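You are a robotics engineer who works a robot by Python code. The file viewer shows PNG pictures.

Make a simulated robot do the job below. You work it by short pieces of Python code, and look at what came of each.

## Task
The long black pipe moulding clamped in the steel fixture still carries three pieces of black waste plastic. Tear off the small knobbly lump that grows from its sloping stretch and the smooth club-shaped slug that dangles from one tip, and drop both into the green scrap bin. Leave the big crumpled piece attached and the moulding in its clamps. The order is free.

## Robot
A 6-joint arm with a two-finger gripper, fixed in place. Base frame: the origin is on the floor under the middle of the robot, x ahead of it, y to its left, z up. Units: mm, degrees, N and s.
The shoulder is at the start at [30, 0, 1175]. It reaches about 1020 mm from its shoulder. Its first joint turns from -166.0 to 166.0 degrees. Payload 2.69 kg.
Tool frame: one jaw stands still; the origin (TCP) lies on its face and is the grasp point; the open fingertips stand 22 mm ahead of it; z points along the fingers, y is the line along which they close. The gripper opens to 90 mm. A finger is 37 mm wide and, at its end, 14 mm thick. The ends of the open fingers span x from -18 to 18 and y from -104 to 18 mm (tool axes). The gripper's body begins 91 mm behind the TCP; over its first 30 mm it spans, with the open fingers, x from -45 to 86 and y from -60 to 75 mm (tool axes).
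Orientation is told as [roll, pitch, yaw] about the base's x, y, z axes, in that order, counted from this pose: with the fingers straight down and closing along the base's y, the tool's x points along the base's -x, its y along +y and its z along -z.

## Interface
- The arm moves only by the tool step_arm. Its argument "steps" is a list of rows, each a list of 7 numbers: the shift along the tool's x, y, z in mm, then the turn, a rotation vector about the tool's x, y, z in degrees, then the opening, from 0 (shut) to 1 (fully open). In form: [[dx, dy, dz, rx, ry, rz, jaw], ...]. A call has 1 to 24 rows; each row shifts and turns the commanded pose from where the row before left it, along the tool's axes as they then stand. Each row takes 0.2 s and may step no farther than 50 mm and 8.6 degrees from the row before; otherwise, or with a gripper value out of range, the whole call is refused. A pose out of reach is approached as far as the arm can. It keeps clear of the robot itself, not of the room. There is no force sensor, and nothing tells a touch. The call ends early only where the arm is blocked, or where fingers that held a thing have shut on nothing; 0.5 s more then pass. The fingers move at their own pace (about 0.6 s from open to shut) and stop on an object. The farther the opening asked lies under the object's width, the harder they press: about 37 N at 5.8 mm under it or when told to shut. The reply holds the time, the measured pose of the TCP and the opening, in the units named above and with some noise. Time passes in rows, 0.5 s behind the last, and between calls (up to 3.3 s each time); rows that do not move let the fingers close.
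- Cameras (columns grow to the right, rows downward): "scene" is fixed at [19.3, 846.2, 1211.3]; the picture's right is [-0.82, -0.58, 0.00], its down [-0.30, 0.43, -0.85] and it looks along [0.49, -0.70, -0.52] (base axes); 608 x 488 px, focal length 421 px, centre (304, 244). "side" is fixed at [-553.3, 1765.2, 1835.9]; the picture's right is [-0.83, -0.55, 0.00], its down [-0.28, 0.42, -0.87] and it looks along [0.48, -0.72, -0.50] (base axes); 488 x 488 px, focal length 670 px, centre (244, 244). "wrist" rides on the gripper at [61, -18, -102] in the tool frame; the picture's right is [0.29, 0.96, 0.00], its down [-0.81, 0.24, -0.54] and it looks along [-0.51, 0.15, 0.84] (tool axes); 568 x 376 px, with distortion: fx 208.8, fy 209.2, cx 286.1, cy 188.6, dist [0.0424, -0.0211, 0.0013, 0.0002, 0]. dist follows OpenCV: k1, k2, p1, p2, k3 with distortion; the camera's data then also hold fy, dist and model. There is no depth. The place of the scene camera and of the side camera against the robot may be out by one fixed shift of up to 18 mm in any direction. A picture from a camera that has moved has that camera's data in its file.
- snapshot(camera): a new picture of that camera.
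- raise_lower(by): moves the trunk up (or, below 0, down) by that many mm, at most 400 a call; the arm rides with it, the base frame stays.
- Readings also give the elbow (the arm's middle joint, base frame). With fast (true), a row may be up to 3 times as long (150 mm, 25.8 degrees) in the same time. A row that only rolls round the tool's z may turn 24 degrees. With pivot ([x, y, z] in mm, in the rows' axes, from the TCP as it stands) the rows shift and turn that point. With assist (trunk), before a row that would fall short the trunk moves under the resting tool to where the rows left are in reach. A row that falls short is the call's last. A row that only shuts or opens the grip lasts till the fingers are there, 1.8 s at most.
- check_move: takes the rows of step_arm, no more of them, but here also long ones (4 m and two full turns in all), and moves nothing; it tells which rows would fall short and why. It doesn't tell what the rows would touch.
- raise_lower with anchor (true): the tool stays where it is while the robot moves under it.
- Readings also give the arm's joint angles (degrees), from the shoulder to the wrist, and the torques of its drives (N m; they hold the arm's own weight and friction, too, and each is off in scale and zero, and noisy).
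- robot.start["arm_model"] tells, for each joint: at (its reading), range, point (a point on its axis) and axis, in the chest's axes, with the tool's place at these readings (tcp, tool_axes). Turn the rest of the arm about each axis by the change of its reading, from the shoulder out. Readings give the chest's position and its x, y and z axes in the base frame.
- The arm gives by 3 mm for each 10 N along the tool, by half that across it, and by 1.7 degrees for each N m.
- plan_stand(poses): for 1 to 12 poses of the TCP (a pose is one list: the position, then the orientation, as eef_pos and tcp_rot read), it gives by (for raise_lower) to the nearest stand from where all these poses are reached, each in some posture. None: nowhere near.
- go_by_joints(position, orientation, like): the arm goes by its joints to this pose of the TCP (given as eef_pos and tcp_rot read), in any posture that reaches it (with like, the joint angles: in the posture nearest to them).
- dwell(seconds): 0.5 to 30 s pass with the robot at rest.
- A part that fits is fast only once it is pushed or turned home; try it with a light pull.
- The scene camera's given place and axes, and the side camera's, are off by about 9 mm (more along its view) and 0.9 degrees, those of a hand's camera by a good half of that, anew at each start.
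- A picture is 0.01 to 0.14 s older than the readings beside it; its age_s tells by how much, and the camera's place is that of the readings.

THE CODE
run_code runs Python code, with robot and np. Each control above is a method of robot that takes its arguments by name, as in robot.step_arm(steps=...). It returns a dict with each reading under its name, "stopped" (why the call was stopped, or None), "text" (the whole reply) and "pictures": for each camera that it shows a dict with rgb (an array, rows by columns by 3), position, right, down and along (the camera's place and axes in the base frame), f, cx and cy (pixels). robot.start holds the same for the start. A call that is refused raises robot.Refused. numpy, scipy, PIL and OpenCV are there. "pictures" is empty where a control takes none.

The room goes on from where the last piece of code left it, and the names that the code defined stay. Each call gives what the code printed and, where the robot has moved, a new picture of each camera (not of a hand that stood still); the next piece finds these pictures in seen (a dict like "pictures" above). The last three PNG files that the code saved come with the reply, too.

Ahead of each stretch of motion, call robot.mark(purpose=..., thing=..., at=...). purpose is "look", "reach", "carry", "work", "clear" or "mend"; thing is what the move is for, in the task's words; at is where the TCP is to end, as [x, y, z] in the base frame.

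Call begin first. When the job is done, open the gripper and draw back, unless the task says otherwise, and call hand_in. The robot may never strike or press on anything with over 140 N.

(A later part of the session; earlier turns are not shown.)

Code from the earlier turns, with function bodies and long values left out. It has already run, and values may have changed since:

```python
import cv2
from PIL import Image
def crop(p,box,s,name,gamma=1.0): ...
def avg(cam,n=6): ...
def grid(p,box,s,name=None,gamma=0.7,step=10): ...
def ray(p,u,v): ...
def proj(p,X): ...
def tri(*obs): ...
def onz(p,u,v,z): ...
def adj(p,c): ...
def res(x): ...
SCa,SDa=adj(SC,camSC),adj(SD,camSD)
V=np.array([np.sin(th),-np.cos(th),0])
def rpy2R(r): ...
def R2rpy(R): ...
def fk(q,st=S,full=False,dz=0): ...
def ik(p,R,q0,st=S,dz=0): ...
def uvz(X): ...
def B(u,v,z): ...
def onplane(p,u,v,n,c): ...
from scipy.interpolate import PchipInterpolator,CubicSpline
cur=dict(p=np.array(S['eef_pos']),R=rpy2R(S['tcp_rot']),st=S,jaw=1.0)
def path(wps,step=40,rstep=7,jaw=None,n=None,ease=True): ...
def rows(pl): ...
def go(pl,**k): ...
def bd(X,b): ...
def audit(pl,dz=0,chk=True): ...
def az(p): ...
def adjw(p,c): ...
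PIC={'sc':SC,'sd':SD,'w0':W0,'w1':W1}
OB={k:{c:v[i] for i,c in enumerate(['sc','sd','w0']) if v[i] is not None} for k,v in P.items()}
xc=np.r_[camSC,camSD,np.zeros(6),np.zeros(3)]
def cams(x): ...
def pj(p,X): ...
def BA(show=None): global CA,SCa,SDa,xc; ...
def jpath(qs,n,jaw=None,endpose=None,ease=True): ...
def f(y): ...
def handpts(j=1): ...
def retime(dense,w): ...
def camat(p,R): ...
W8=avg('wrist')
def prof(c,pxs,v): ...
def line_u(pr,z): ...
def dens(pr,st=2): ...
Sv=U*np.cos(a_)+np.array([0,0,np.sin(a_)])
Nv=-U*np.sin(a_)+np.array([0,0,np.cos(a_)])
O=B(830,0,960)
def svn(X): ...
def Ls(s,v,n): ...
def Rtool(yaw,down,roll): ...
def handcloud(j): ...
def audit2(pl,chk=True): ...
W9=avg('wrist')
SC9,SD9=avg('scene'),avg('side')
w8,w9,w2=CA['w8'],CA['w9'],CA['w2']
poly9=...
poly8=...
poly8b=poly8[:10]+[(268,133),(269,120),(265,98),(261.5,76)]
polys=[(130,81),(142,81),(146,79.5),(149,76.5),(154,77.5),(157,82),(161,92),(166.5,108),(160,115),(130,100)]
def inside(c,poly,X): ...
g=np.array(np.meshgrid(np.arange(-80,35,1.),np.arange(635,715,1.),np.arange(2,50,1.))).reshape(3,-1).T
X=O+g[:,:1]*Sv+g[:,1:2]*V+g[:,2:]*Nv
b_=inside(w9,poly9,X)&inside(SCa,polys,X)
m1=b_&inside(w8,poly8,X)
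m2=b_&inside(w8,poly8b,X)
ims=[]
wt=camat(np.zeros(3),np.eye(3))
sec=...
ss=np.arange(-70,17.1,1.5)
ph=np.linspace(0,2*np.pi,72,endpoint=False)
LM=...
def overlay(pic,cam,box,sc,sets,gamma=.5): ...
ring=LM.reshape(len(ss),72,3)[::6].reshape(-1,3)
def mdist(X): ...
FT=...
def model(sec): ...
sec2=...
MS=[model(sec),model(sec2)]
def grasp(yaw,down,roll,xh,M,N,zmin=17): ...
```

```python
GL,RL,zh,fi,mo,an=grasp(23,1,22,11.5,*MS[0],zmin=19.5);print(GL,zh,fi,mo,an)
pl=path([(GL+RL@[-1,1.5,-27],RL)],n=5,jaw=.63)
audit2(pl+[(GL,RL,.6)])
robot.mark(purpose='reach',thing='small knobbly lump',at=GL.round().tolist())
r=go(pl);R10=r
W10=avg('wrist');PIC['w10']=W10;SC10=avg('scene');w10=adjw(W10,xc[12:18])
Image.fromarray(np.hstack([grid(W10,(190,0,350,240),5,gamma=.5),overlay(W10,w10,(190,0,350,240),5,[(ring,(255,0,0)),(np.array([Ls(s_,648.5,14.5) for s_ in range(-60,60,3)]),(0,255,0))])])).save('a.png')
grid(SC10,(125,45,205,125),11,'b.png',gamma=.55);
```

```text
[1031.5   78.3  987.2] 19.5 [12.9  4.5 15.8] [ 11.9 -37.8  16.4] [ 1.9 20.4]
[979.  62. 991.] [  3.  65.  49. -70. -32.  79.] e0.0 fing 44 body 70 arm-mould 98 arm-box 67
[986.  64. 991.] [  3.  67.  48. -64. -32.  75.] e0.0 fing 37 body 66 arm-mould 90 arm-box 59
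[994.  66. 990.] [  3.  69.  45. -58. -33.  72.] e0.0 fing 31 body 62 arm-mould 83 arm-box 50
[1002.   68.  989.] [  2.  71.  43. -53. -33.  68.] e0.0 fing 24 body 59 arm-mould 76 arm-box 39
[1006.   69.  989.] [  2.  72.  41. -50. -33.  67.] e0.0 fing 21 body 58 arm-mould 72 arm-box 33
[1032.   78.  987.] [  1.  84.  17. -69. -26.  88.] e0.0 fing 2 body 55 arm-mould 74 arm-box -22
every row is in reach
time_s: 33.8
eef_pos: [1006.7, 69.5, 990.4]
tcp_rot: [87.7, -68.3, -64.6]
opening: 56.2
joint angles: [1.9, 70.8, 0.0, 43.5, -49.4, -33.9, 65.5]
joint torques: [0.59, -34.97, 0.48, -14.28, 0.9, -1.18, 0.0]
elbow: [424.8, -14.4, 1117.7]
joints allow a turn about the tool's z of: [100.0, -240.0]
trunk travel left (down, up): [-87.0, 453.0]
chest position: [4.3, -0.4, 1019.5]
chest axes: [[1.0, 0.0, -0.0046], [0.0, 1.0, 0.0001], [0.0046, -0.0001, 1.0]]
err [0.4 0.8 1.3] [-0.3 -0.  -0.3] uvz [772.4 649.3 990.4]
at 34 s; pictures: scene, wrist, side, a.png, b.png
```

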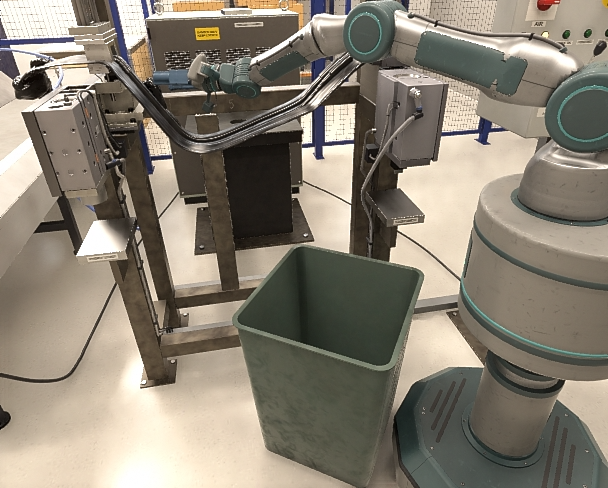

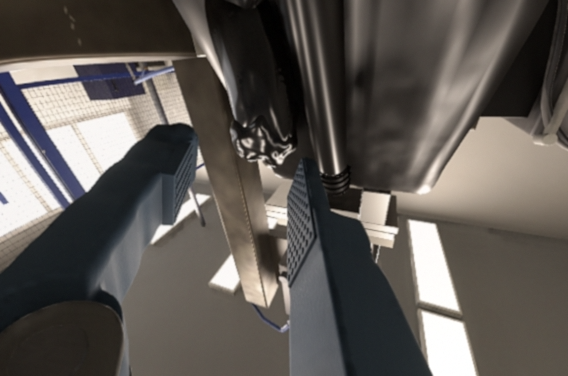

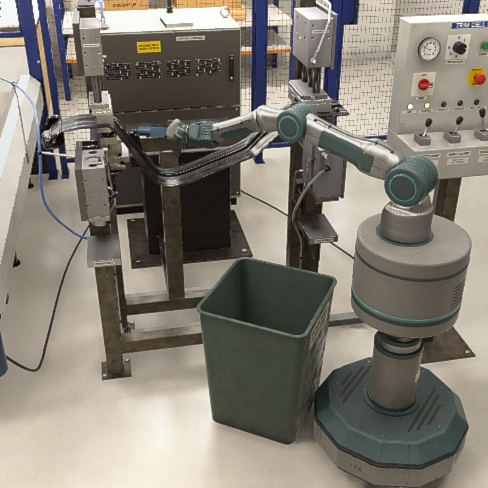

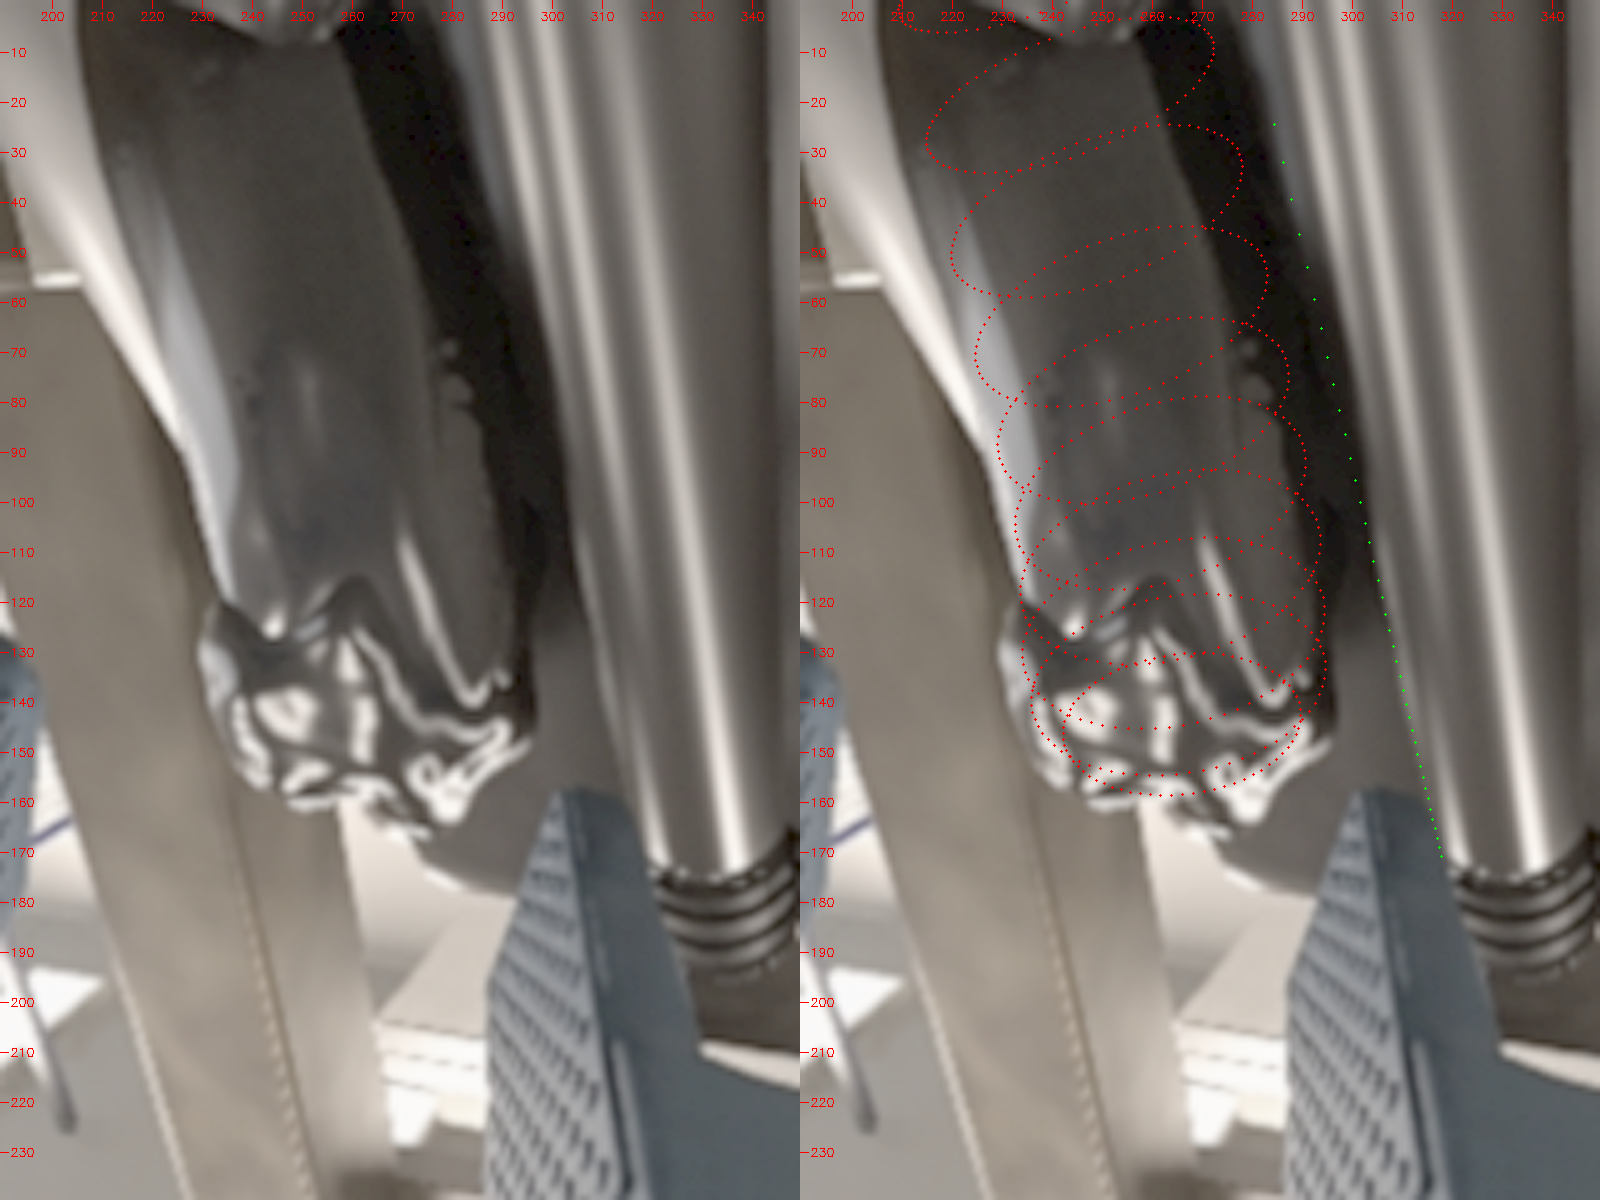

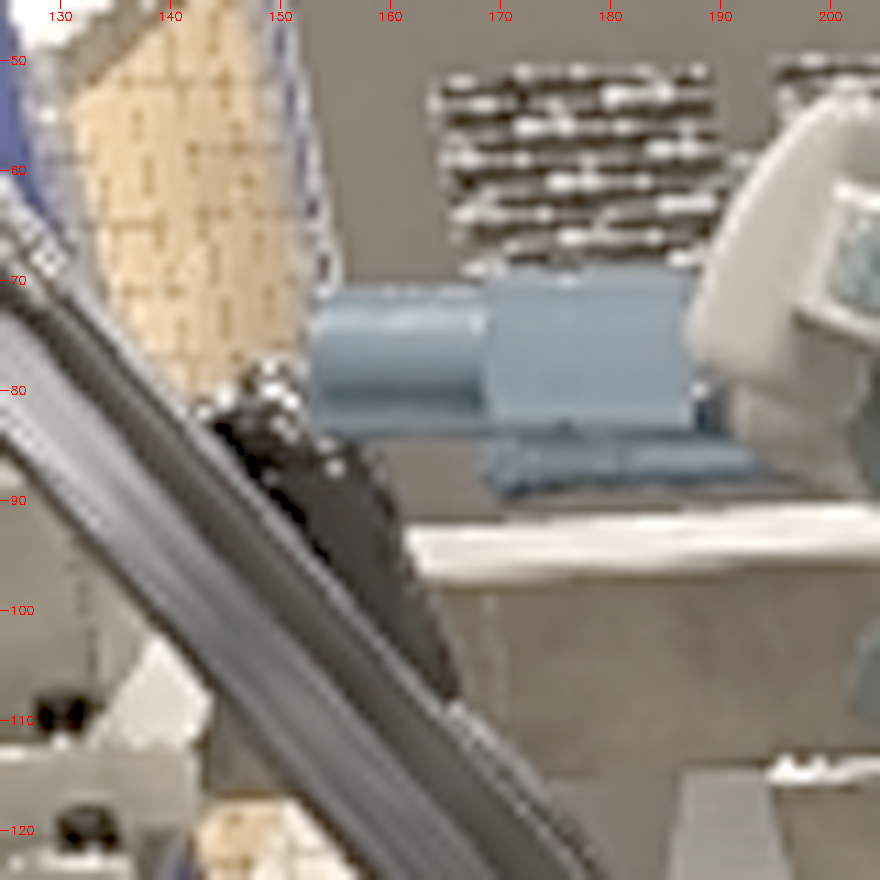

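```python
poly10=[(205,0),(207,25),(218,60),(228,95),(233,118),(229,128),(232,140),(238,155),(248,162),(262,162),(267,167),(276,168),(282,165),(296.5,148),(296,125),(295,108),(290,88),(283,68),(270,38),(257,5)]
g=np.array(np.meshgrid(np.arange(-40,35,1.),np.arange(635,715,1.),np.arange(3,50,1.))).reshape(3,-1).T
X=O+g[:,:1]*Sv+g[:,1:2]*V+g[:,2:]*Nv
m=inside(w9,poly9,X)&inside(SCa,polys,X)&inside(w8,poly8b,X)&inside(w10,poly10,X)
Lt=(X[m]-GL)@RL
print('max y of hull; rows x, cols z');zs=range(0,36,4);print('   ',list(zs))
for x_ in range(-14,27,4):
    print(x_,[ (round(float(Lt[k,1].max())) if k.any() else None) for z_ in zs for k in[(abs(Lt[:,0]-x_)<2)&(abs(Lt[:,2]-z_)<2)]],[ (round(float(Lt[k,1].min())) if k.any() else None) for z_ in zs for k in[(abs(Lt[:,0]-x_)<2)&(abs(Lt[:,2]-z_)<2)]])
for a,b in[((281,147),(296,147)),((267,161),(279,163.5)),((229,130),(229.5,130)),((271.5,85),(279.5,69)),((233,118.5),(234,119.5)),((272,138),(285,140)),((256,114),(260,115))]:
    X_,e=tri((w9,*a),(w10,*b));print(a,b,svn(X_),(X_-GL)@RL,e)
for nm,vs,ws,w9s,w10s in[('ribrear',(644,648,652),[(261.5,75),(269.5,125),(274,160)],[(281,70),(290,120),(295,160)],[(303,100),(310,140),(319,170)])]:
    for v in vs:print(nm,v,[np.array(line_u(prof(c,px,v),980)) for c,px in[(w8,ws),(w9,w9s),(w10,w10s)]])
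print('rib edge in tool',(np.array([Ls(s_,648.5,14.5) for s_ in(-5,5,15,25,35)])-GL)@RL)
q,e=ik(GL,RL,R10['joint angles'],R10);_,_,pp=fk(q,R10,True);print(q,pp[3],pp[5],fk(R10['joint angles'],R10)[0]-R10['eef_pos'])
A=np.array([pp[3]+(pp[5]-pp[3])*t for t in np.linspace(0,1,20)]+[pp[1]+(pp[3]-pp[1])*t for t in np.linspace(0,1,20)])
print('axis to real box',bd(A,((116,217),(340,540),(800,1000))),bd(pp[3],((116,217),(340,540),(800,1000))))
print(proj(SCa,[np.array(R10['eef_pos'])+RL@a for a in([18,5,22],[-18,5,22],[0,18,22])]))
grid(SC10,(330,0,470,200),6,'a.png');
```

```text
max y of hull; rows x, cols z
    [0, 4, 8, 12, 16, 20, 24, 28, 32]
-14 [None, None, None, None, None, None, None, -29, -25] [None, None, None, None, None, None, None, -33, -35]
-10 [None, None, None, -18, -16, -6, -9, -14, -18] [None, None, None, -18, -28, -34, -35, -36, -37]
-6 [None, 0, 0, 1, 2, 1, -3, -8, -12] [None, -5, -17, -26, -35, -36, -37, -38, -38]
-2 [0, 1, 2, 3, 3, 4, 3, -3, -7] [-6, -14, -23, -33, -36, -37, -38, -39, -40]
2 [2, 3, 4, 5, 4, 4, 2, 0, -2] [-10, -20, -29, -37, -38, -39, -40, -40, -41]
6 [3, 4, 5, 6, 7, 5, 4, 3, 1] [-16, -25, -33, -39, -40, -41, -41, -41, -42]
10 [5, 6, 6, 7, 7, 7, 7, 7, 6] [-18, -29, -36, -40, -40, -40, -41, -41, -42]
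14 [5, 5, 5, 6, 6, 6, 6, 7, 7] [-24, -33, -38, -39, -39, -40, -41, -41, -41]
18 [3, 4, 4, 4, 4, 5, 5, 5, 4] [-26, -35, -38, -39, -40, -41, -41, -41, -43]
22 [2, 2, 2, 2, 3, 3, 3, 4, 2] [-31, -37, -40, -41, -42, -42, -42, -43, -44]
26 [0, 1, 1, 1, 1, 2, 2, 1, -1] [-34, -40, -42, -42, -43, -44, -44, -45, -46]
(281, 147) (296, 147) [  6.1 654.7  28. ] [10.4  6.4 10.2] [0.1 0.1]
(267, 161) (279, 163.5) [ 15.1 667.3  36.7] [-5.8 -0.9 11.9] [0.1 0.1]
(229, 130) (229.5, 130) [-14.6 694.5  33.2] [  8.3 -38.7  10.4] [0.1 0.1]
(271.5, 85) (279.5, 69) [-39.1 657.9  12.1] [ 51.5 -17.3   2.9] [0.1 0.1]
(233, 118.5) (234, 119.5) [-25.7 685.1  34.6] [ 18.9 -36.3   0.7] [0.6 0.6]
(272, 138) (285, 140) [ -7.4 658.   33.3] [15.9 -3.7  0.7] [0.5 0.5]
(256, 114) (260, 115) [-30.8 664.5  36.4] [ 28.9 -21.2 -10.5] [0.1 0.1]
ribrear 644 [array([819.3,  58.4]), array([810.2,  60.5]), array([814. ,  57.6])]
ribrear 648 [array([823.3,  58.4]), array([824.4,  60.5]), array([825.4,  57.6])]
ribrear 652 [array([827.2,  58.4]), array([838.6,  60.5]), array([836.8,  57.6])]
rib edge in tool [[28.6  7.5 13.6]
 [21.3 12.5 18.3]
 [13.9 17.4 23. ]
 [ 6.6 22.4 27.7]
 [-0.7 27.3 32.4]]
[  1.   83.5   0.   17.8 -68.2 -26.   87.6] [ 437.7   -8.2 1026.3] [812.5 -14.7 991.3] [-4.5 -1.8  4.2]
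axis to real box 90.19202039706711 100.45458639454222
[[155.   84.8]
 [154.6  70.5]
 [152.1  76.6]]
at 34 s; pictures: a.png
```

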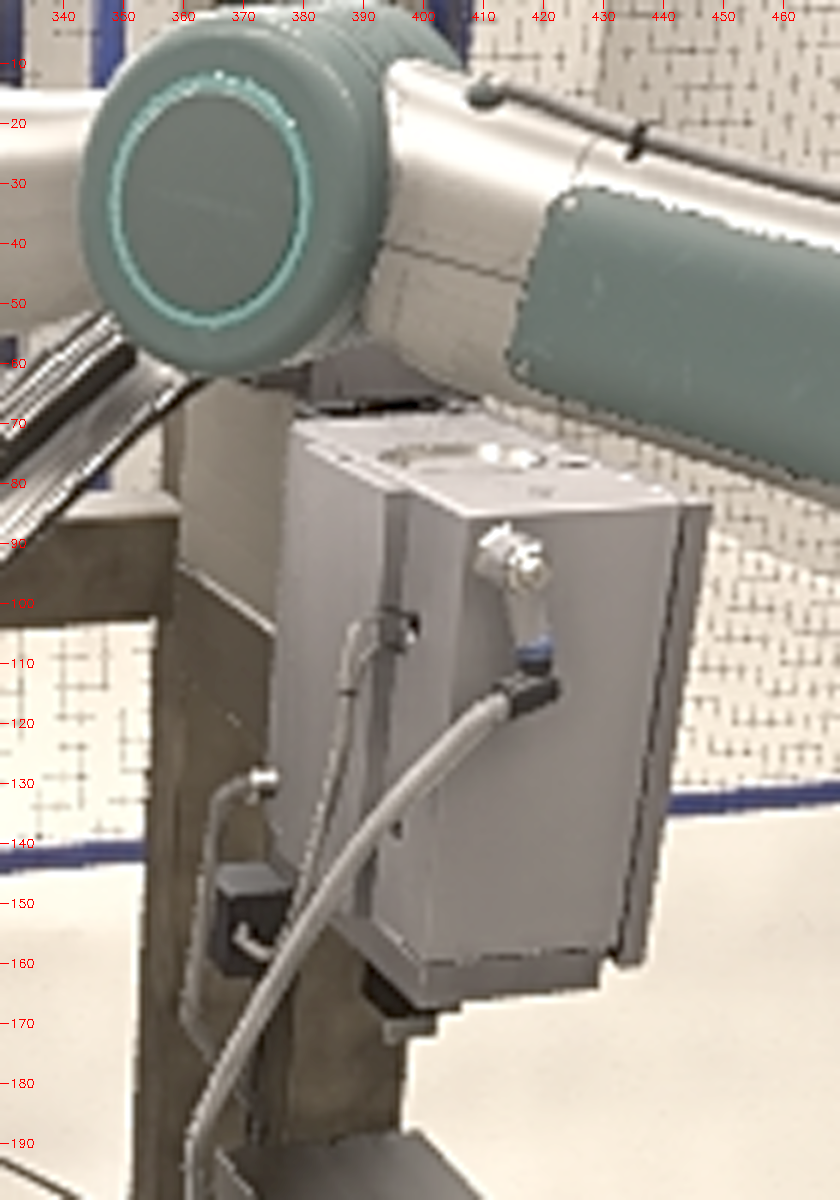

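```python
GF=GL+RL@[1.3,1.4,-2]
pl=[(GL+RL@a,RL,.63) for a in([-.5,2,-22],[0,2.2,-16],[.5,2.2,-11],[.8,2,-7],[1.1,1.7,-4])]+[(GF,RL,.63)]
print(robot.check_move(steps=rows(pl))['text'])
r=go(pl);R11=r
print((np.array(r['eef_pos'])-GL)@RL)
W11=avg('wrist');SC11=avg('scene');w11=adjw(W11,xc[12:18])
Image.fromarray(np.hstack([grid(W11,(180,30,350,260),4.5,gamma=.5),overlay(W11,w11,(180,30,350,260),4.5,[(ring,(255,0,0)),(np.array([Ls(s_,648.5,14.5) for s_ in range(-60,60,3)]),(0,255,0))])])).save('a.png')
SD11=avg('side')
Image.fromarray(np.hstack([grid(SC11,(125,55,185,115),12,gamma=.55),grid(SD11,(110,105,170,165),12,gamma=.55)])).save('b.png')
```

```text
every row is in reach
time_s: 36.0
eef_pos: [1027.5, 78.9, 985.3]
tcp_rot: [87.8, -68.3, -64.6]
opening: 56.2
joint angles: [1.1, 77.7, 0.0, 29.6, -57.7, -29.1, 75.5]
joint torques: [1.28, -34.73, -0.35, -13.99, 0.8, -1.06, 0.11]
elbow: [434.3, -8.9, 1068.5]
joints allow a turn about the tool's z of: [90.0, -250.0]
trunk travel left (down, up): [-87.0, 453.0]
chest position: [4.5, -0.3, 1019.5]
chest axes: [[1.0, 0.0, -0.0048], [0.0, 1.0, 0.0], [0.0048, 0.0, 1.0]]
err [-1.5 -0.2 -1.2] [-0.4 -0.  -0.3] uvz [793.9 657.  985.3]
[ 2.6  1.3 -3.4]
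at 36 s; pictures: scene, wrist, side, a.png, b.png
```

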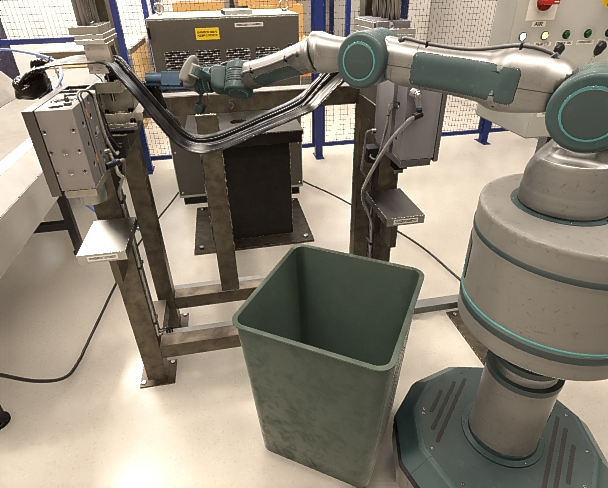

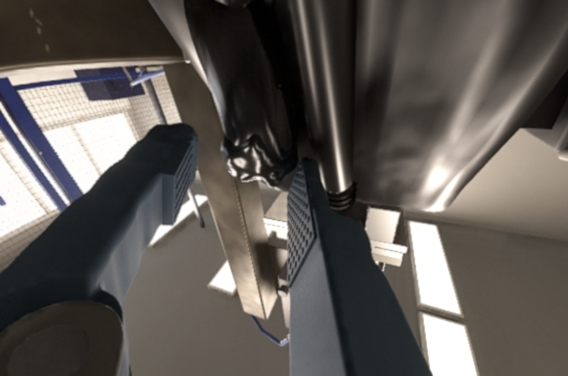

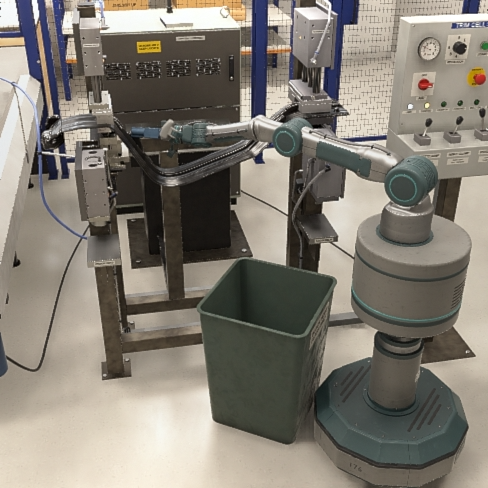

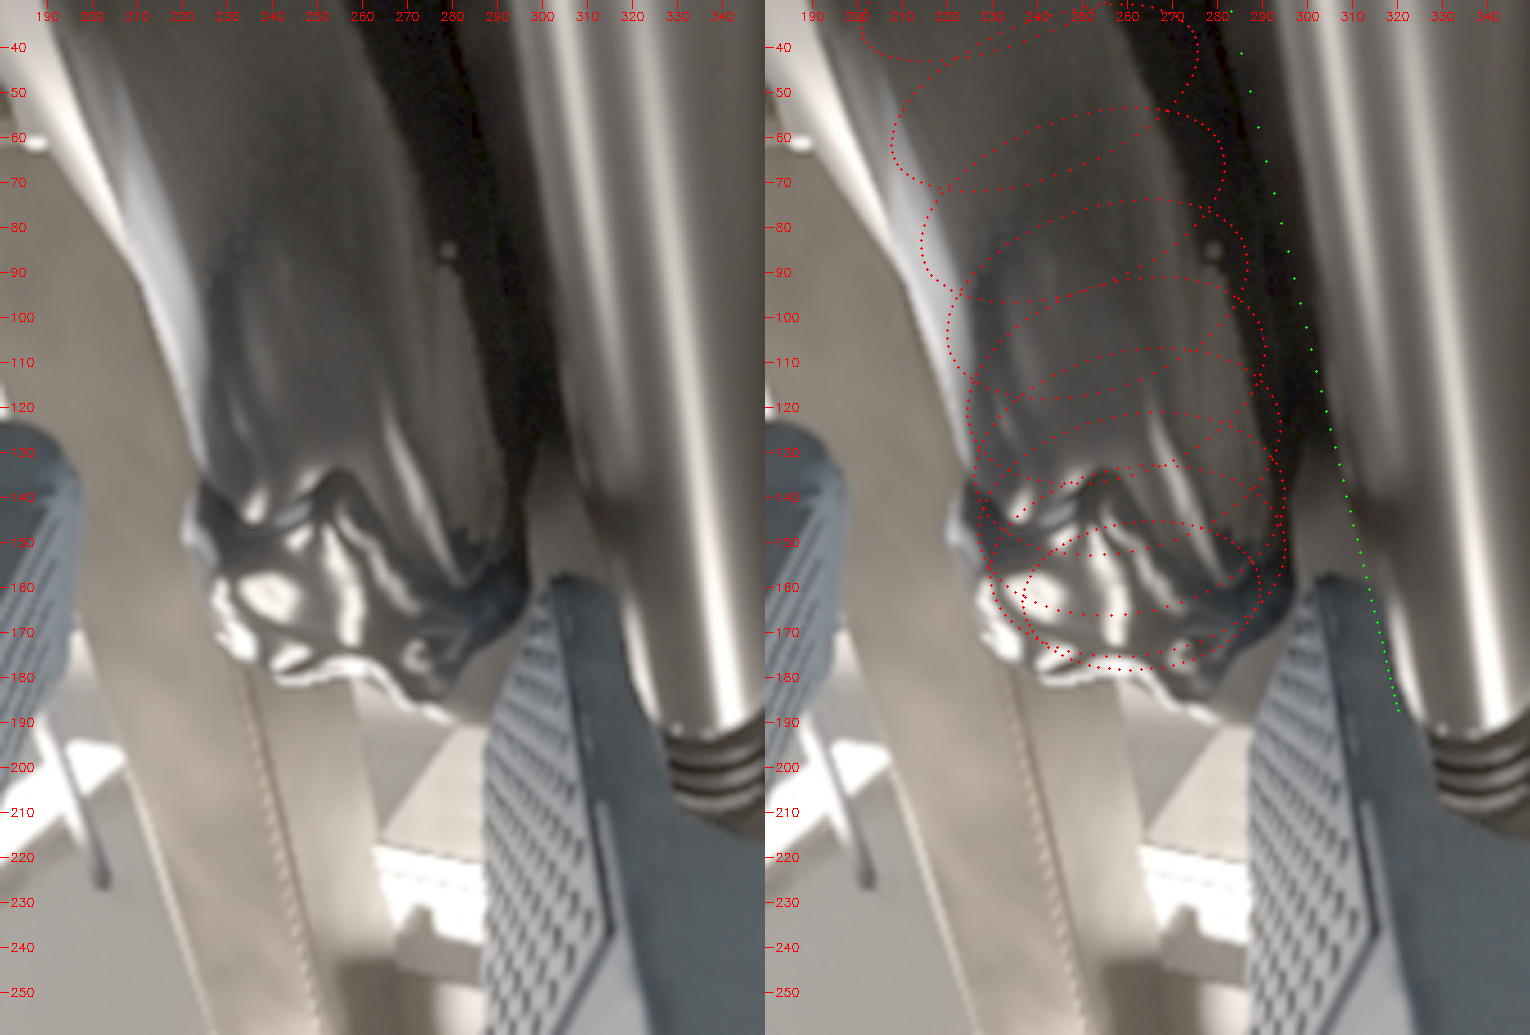

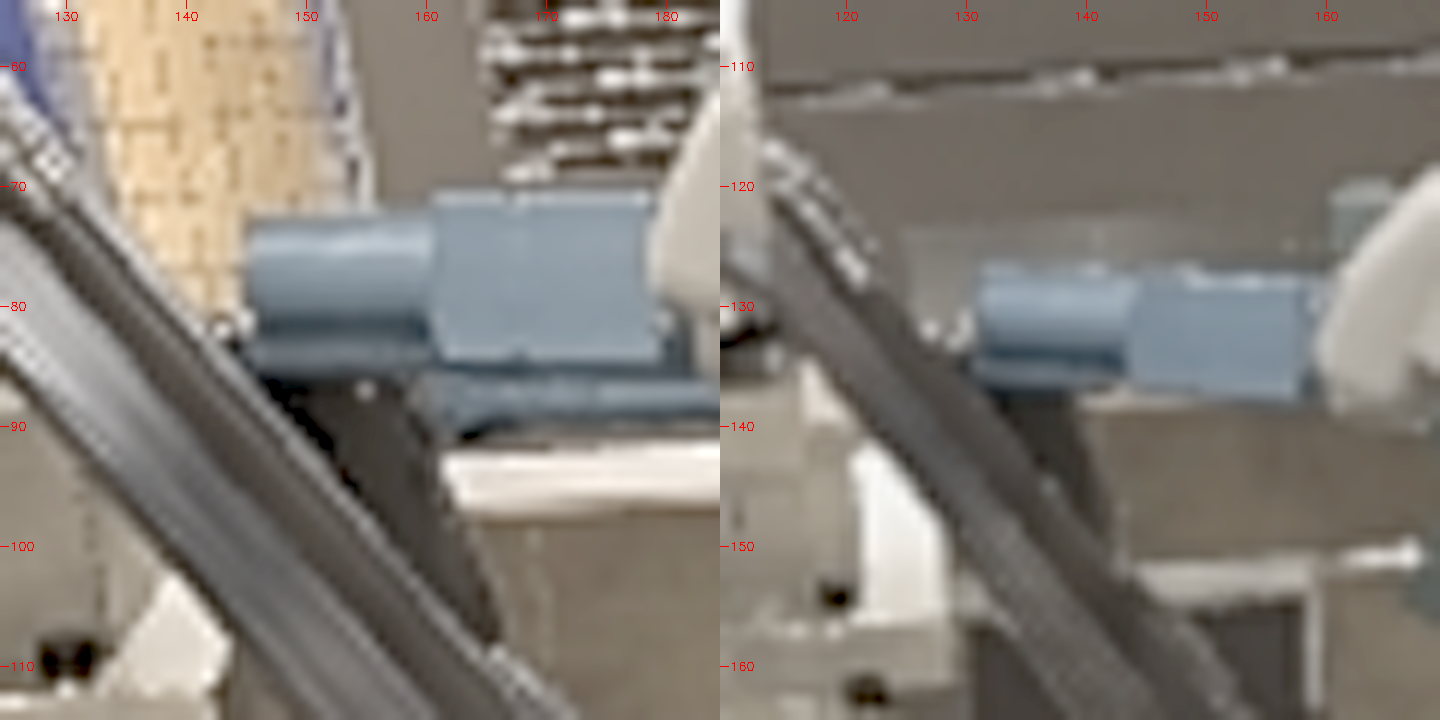

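```python
P11=np.array(R11['eef_pos']);RR=rpy2R(R11['tcp_rot'])
for nm,obs in[('corner',[(w9,281,147),(w10,296,147),(w11,297,163)]),('corner+8',[(w8,268.5,130),(w9,281,147),(w10,296,147),(w11,297,163)]),('corner+8b',[(w8,261,131),(w9,281,147),(w10,296,147),(w11,297,163)]),
 ('rearknob',[(w9,229,130),(w10,229.5,130),(w11,220,147)]),('rearknob+8',[(w8,240,121),(w9,229,130),(w10,229.5,130),(w11,220,147)]),
 ('notch',[(w8,243.5,111.5),(w9,233,118.5),(w10,234,119.5),(w11,225,135)]),('crease',[(w9,256,114),(w10,260,115),(w11,255,133.5)]),('blob',[(w8,246.5,127),(w9,241,141),(w10,247,142),(w11,239.5,162)]),('ring',[(w10,275,154),(w11,273,175)])]:
    X_,e=tri(*obs);print(nm,svn(X_),(X_-P11)@RR,e)
poly11=[(183,0),(192,40),(208,85),(218,115),(224,135),(219.5,148),(226,160),(228,173),(241,182),(262,181),(270,187),(278,185),(284,176),(297,165),(296.5,140),(295,125),(288,100),(280,75),(268,40),(255,0)]
m11=m&inside(w11,poly11,X);Lt=(X[m11]-P11)@RR
zs=range(0,36,4);print('   ',list(zs))
for x_ in range(-14,27,4):
    print(x_,[ (round(float(Lt[k,1].max())) if k.any() else None) for z_ in zs for k in[(abs(Lt[:,0]-x_)<2)&(abs(Lt[:,2]-z_)<2)]],[ (round(float(Lt[k,1].min())) if k.any() else None) for z_ in zs for k in[(abs(Lt[:,0]-x_)<2)&(abs(Lt[:,2]-z_)<2)]])
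for d in([0,0,0],[0,-1.5,2],[-1,-1.5,3],[-1,-2,4],[-2,-2,5]):
    p=P11+RR@d;print(d,mdist(p+FT@RR.T).min().round(1),robot.check_move(steps=[[*d,0,0,0,.55]])['text'])
```

```text
corner [ 10.5 656.7  23.4] [ 6.6  5.9 20.1] [0.3 1.  0.8]
corner+8 [  9.9 655.9  20.9] [ 8.7  6.6 21.6] [7.6 2.2 3.6 1.9]
corner+8b [  4.4 654.3  28.3] [ 9.   4.6 12.4] [0.6 1.1 0.9 1.6]
rearknob [-14.1 695.5  32.4] [  5.7 -40.6  14.9] [0.5 0.4 0.8]
rearknob+8 [ -6.7 702.2  27.1] [  1.  -42.3  25. ] [4.2 3.2 0.7 1.2]
notch [-20.7 690.1  28.5] [ 14.7 -38.8  12.9] [0.5 1.1 1.1 0.4]
crease [-29.2 665.9  34.2] [ 26.1 -22.5  -4.2] [0.1 0.5 0.4]
blob [  3.5 692.3  28. ] [ -3.5 -28.8  25.6] [1.4 2.1 0.2 2.1]
ring [  3.2 666.6  37.1] [ 0.5 -7.5  9.1] [0. 0.]
    [0, 4, 8, 12, 16, 20, 24, 28, 32]
-14 [None, None, None, None, None, -24, -18, -16, -19] [None, None, None, None, None, -29, -34, -36, -37]
-10 [None, None, None, -3, -2, -1, -3, -9, -13] [None, None, None, -15, -26, -35, -37, -38, -38]
-6 [None, None, -3, -2, 0, 0, 1, -2, -8] [None, None, -14, -25, -34, -38, -38, -39, -40]
-2 [None, -3, -2, -1, 1, 2, 2, 1, -1] [None, -12, -21, -31, -38, -39, -40, -41, -42]
2 [-3, -2, 0, 1, 3, 4, 2, 0, 0] [-10, -17, -26, -35, -40, -40, -42, -43, -43]
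6 [-2, 0, 2, 3, 5, 6, 5, 5, 4] [-12, -21, -29, -38, -41, -42, -42, -42, -43]
10 [1, 2, 3, 4, 5, 5, 5, 5, 6] [-17, -25, -33, -40, -40, -41, -41, -42, -43]
14 [2, 2, 3, 3, 3, 4, 4, 4, 4] [-21, -29, -36, -39, -40, -41, -41, -42, -43]
18 [1, 1, 1, 1, 2, 2, 2, 2, 3] [-23, -32, -39, -41, -41, -42, -43, -43, -44]
22 [-1, 0, 0, 0, 0, 0, 1, 1, 0] [-27, -35, -40, -42, -43, -44, -44, -45, -46]
26 [-2, -2, -2, -1, -1, -1, -1, -1, -2] [-30, -39, -42, -44, -45, -45, -46, -47, -47]
[0, 0, 0] -0.4 every row is in reach
[0, -1.5, 2] -0.6 every row is in reach
[-1, -1.5, 3] -0.2 every row is in reach
[-1, -2, 4] 0.1 every row is in reach
[-2, -2, 5] 0.7 every row is in reach
at 36 s; pictures: scene, wrist, side
```

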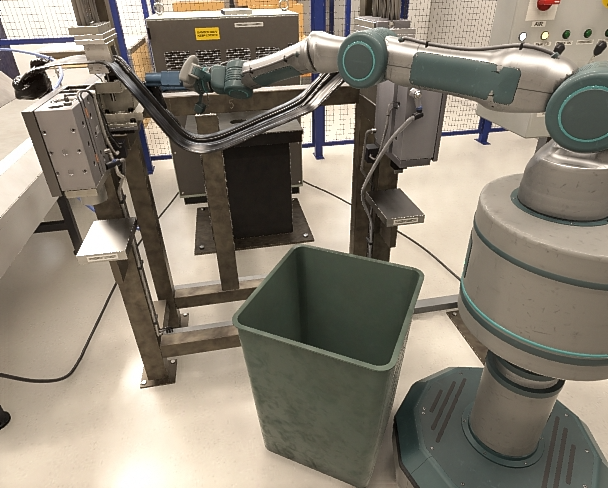

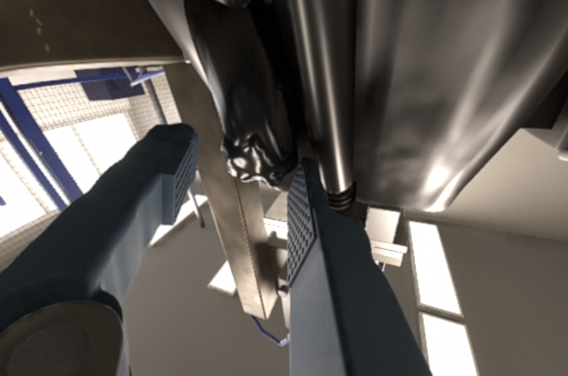

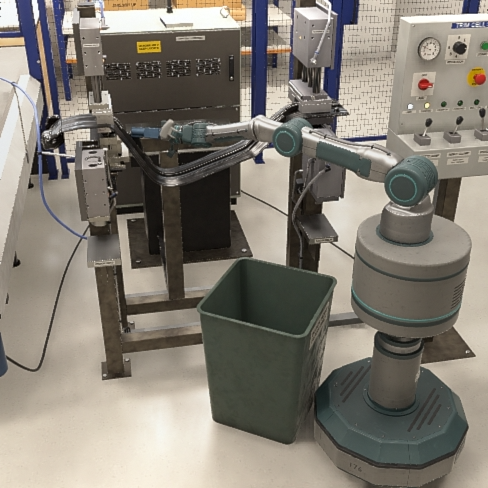

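```python
GF2=GF+RL@[-1,-.8,3.5]
pl=[(GF+RL@[-.6,-.2,2],RL,.59),(GF2,RL,.55),(GF2,RL,.51),(GF2,RL,.47),(GF2,RL,.43),(GF2,RL,.385)]
r=go(pl);R12=r
print((np.array(r['eef_pos'])-GL)@RL)
W12=avg('wrist');SC12=avg('scene')
Image.fromarray(np.hstack([grid(w,(170,30,340,260),4.5,gamma=.5) for w in(W11,W12)])).save('a.png')
Image.fromarray(np.hstack([grid(w,(125,55,185,115),12,gamma=.55) for w in(SC11,SC12)])).save('b.png')
```

```text
time_s: 38.2
eef_pos: [1032.1, 77.8, 986.5]
tcp_rot: [87.3, -68.1, -64.4]
opening: 38.9
joint angles: [1.1, 79.8, 0.0, 25.0, -61.8, -27.8, 80.3]
joint torques: [-1.48, -35.44, -0.17, -15.18, 0.9, -1.16, 0.12]
elbow: [436.2, -8.6, 1052.7]
joints allow a turn about the tool's z of: [90.0, -250.0]
trunk travel left (down, up): [-87.0, 453.0]
chest position: [4.8, 0.1, 1018.8]
chest axes: [[1.0, -0.0001, -0.0054], [0.0001, 1.0, 0.0002], [0.0054, -0.0002, 1.0]]
err [-0.6 -1.7 -0.6] [-0.1  0.  -0.1] uvz [796.5 661.  986.5]
[ 0.4 -0.9  0.3]
at 38 s; pictures: scene, wrist, side, a.png, b.png
```

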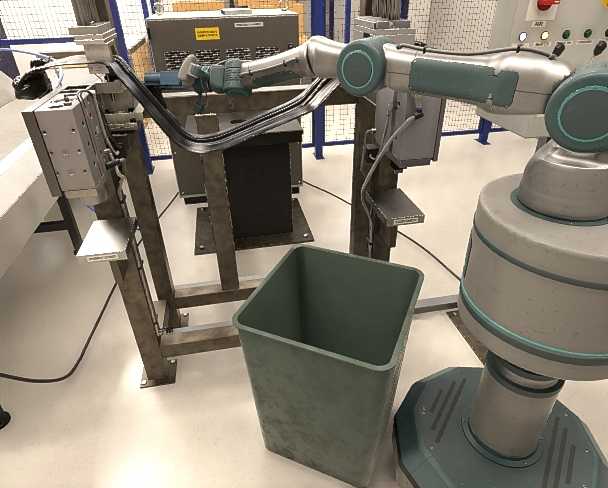

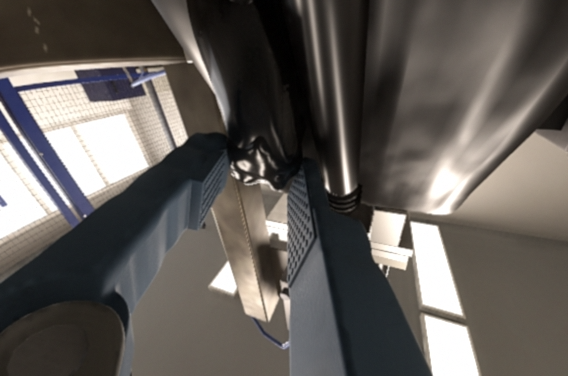

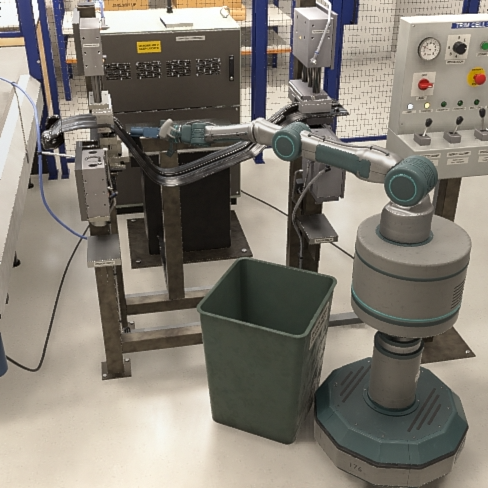

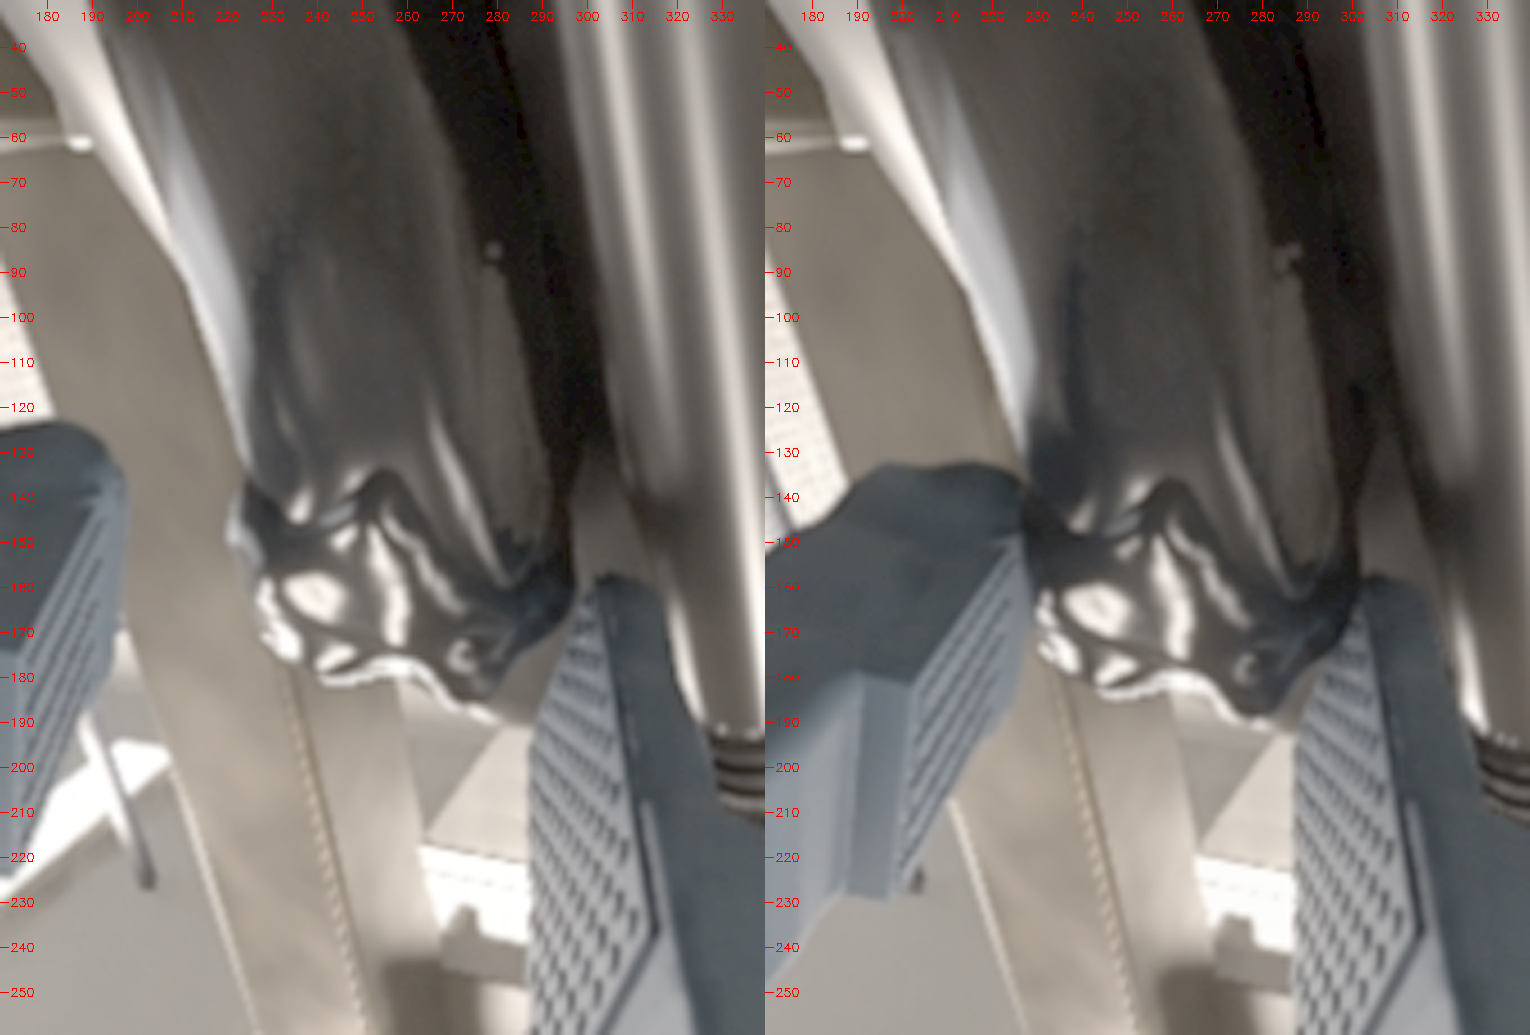

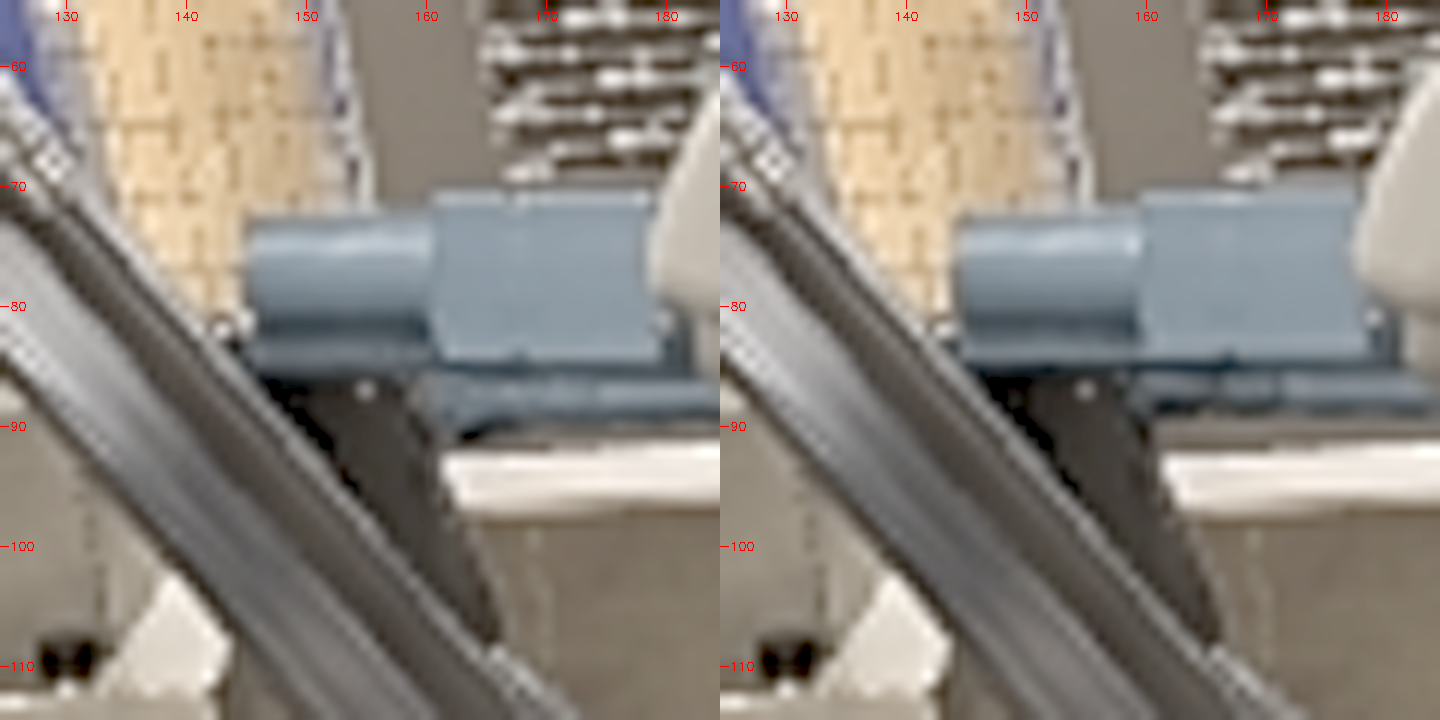

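```python
dv=V*.88+Nv*.47+Sv*.05;dv/=np.linalg.norm(dv);print(dv,dv@RL)
pl=[(GF2+dv*d,RL,0) for d in(0,2,4,6,8,10)]
print(robot.check_move(steps=rows(pl))['text']);audit2(pl[-1:],False)
```

```text
[ 0.3 -0.9  0.3] [-0.6 -0.8 -0. ]
every row is in reach
[1036.   71.  990.] [  2.  86.  12. -75. -25.  96.] e2.8 fing 8 body 56 arm-mould 71 arm-box -29
at 38 s; pictures: scene, wrist, side
```

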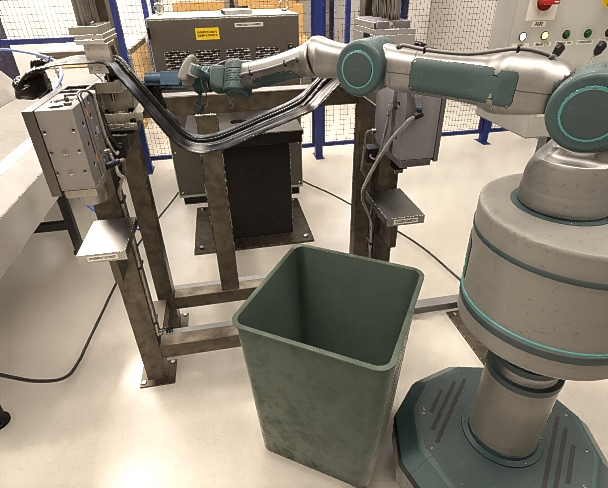

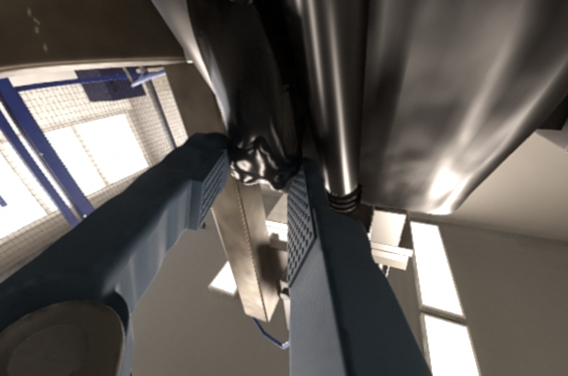

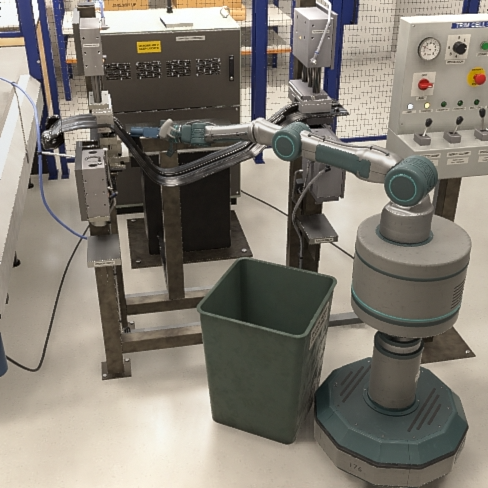

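```python
dv=np.array([-.06,-.95,.3]);dv/=np.linalg.norm(dv)
pl=[(GF2+dv*d,RL,0) for d in(0,2.5,5,7.5,10,12)]
robot.mark(purpose='work',thing='small knobbly lump',at=pl[-1][0].round().tolist())
r=go(pl);R13=r
W13=avg('wrist');SC13=avg('scene')
Image.fromarray(np.hstack([grid(w,(170,0,340,230),4.5,gamma=.5) for w in(W12,W13)])).save('a.png')
Image.fromarray(np.hstack([grid(w,(125,55,185,115),12,gamma=.55) for w in(SC12,SC13)])).save('b.png')
```

```text
time_s: 39.7
eef_pos: [1030.9, 77.0, 987.2]
tcp_rot: [87.1, -67.8, -63.3]
opening: 38.5
joint angles: [1.6, 79.6, 0.0, 25.1, -63.3, -28.9, 81.9]
joint torques: [15.43, -41.85, -0.27, -18.38, 1.99, 0.02, 0.01]
elbow: [439.8, -10.9, 1055.5]
joints allow a turn about the tool's z of: [90.0, -250.0]
trunk travel left (down, up): [-87.0, 453.0]
chest position: [6.6, 0.5, 1018.8]
chest axes: [[1.0, 0.0008, -0.0069], [-0.0008, 1.0, -0.0015], [0.0069, 0.0015, 1.0]]
err [-1.   8.9 -3.5] [-0.9  0.5  0.2] uvz [795.1 660.7 987.2]
at 40 s; pictures: scene, wrist, side, a.png, b.png
```

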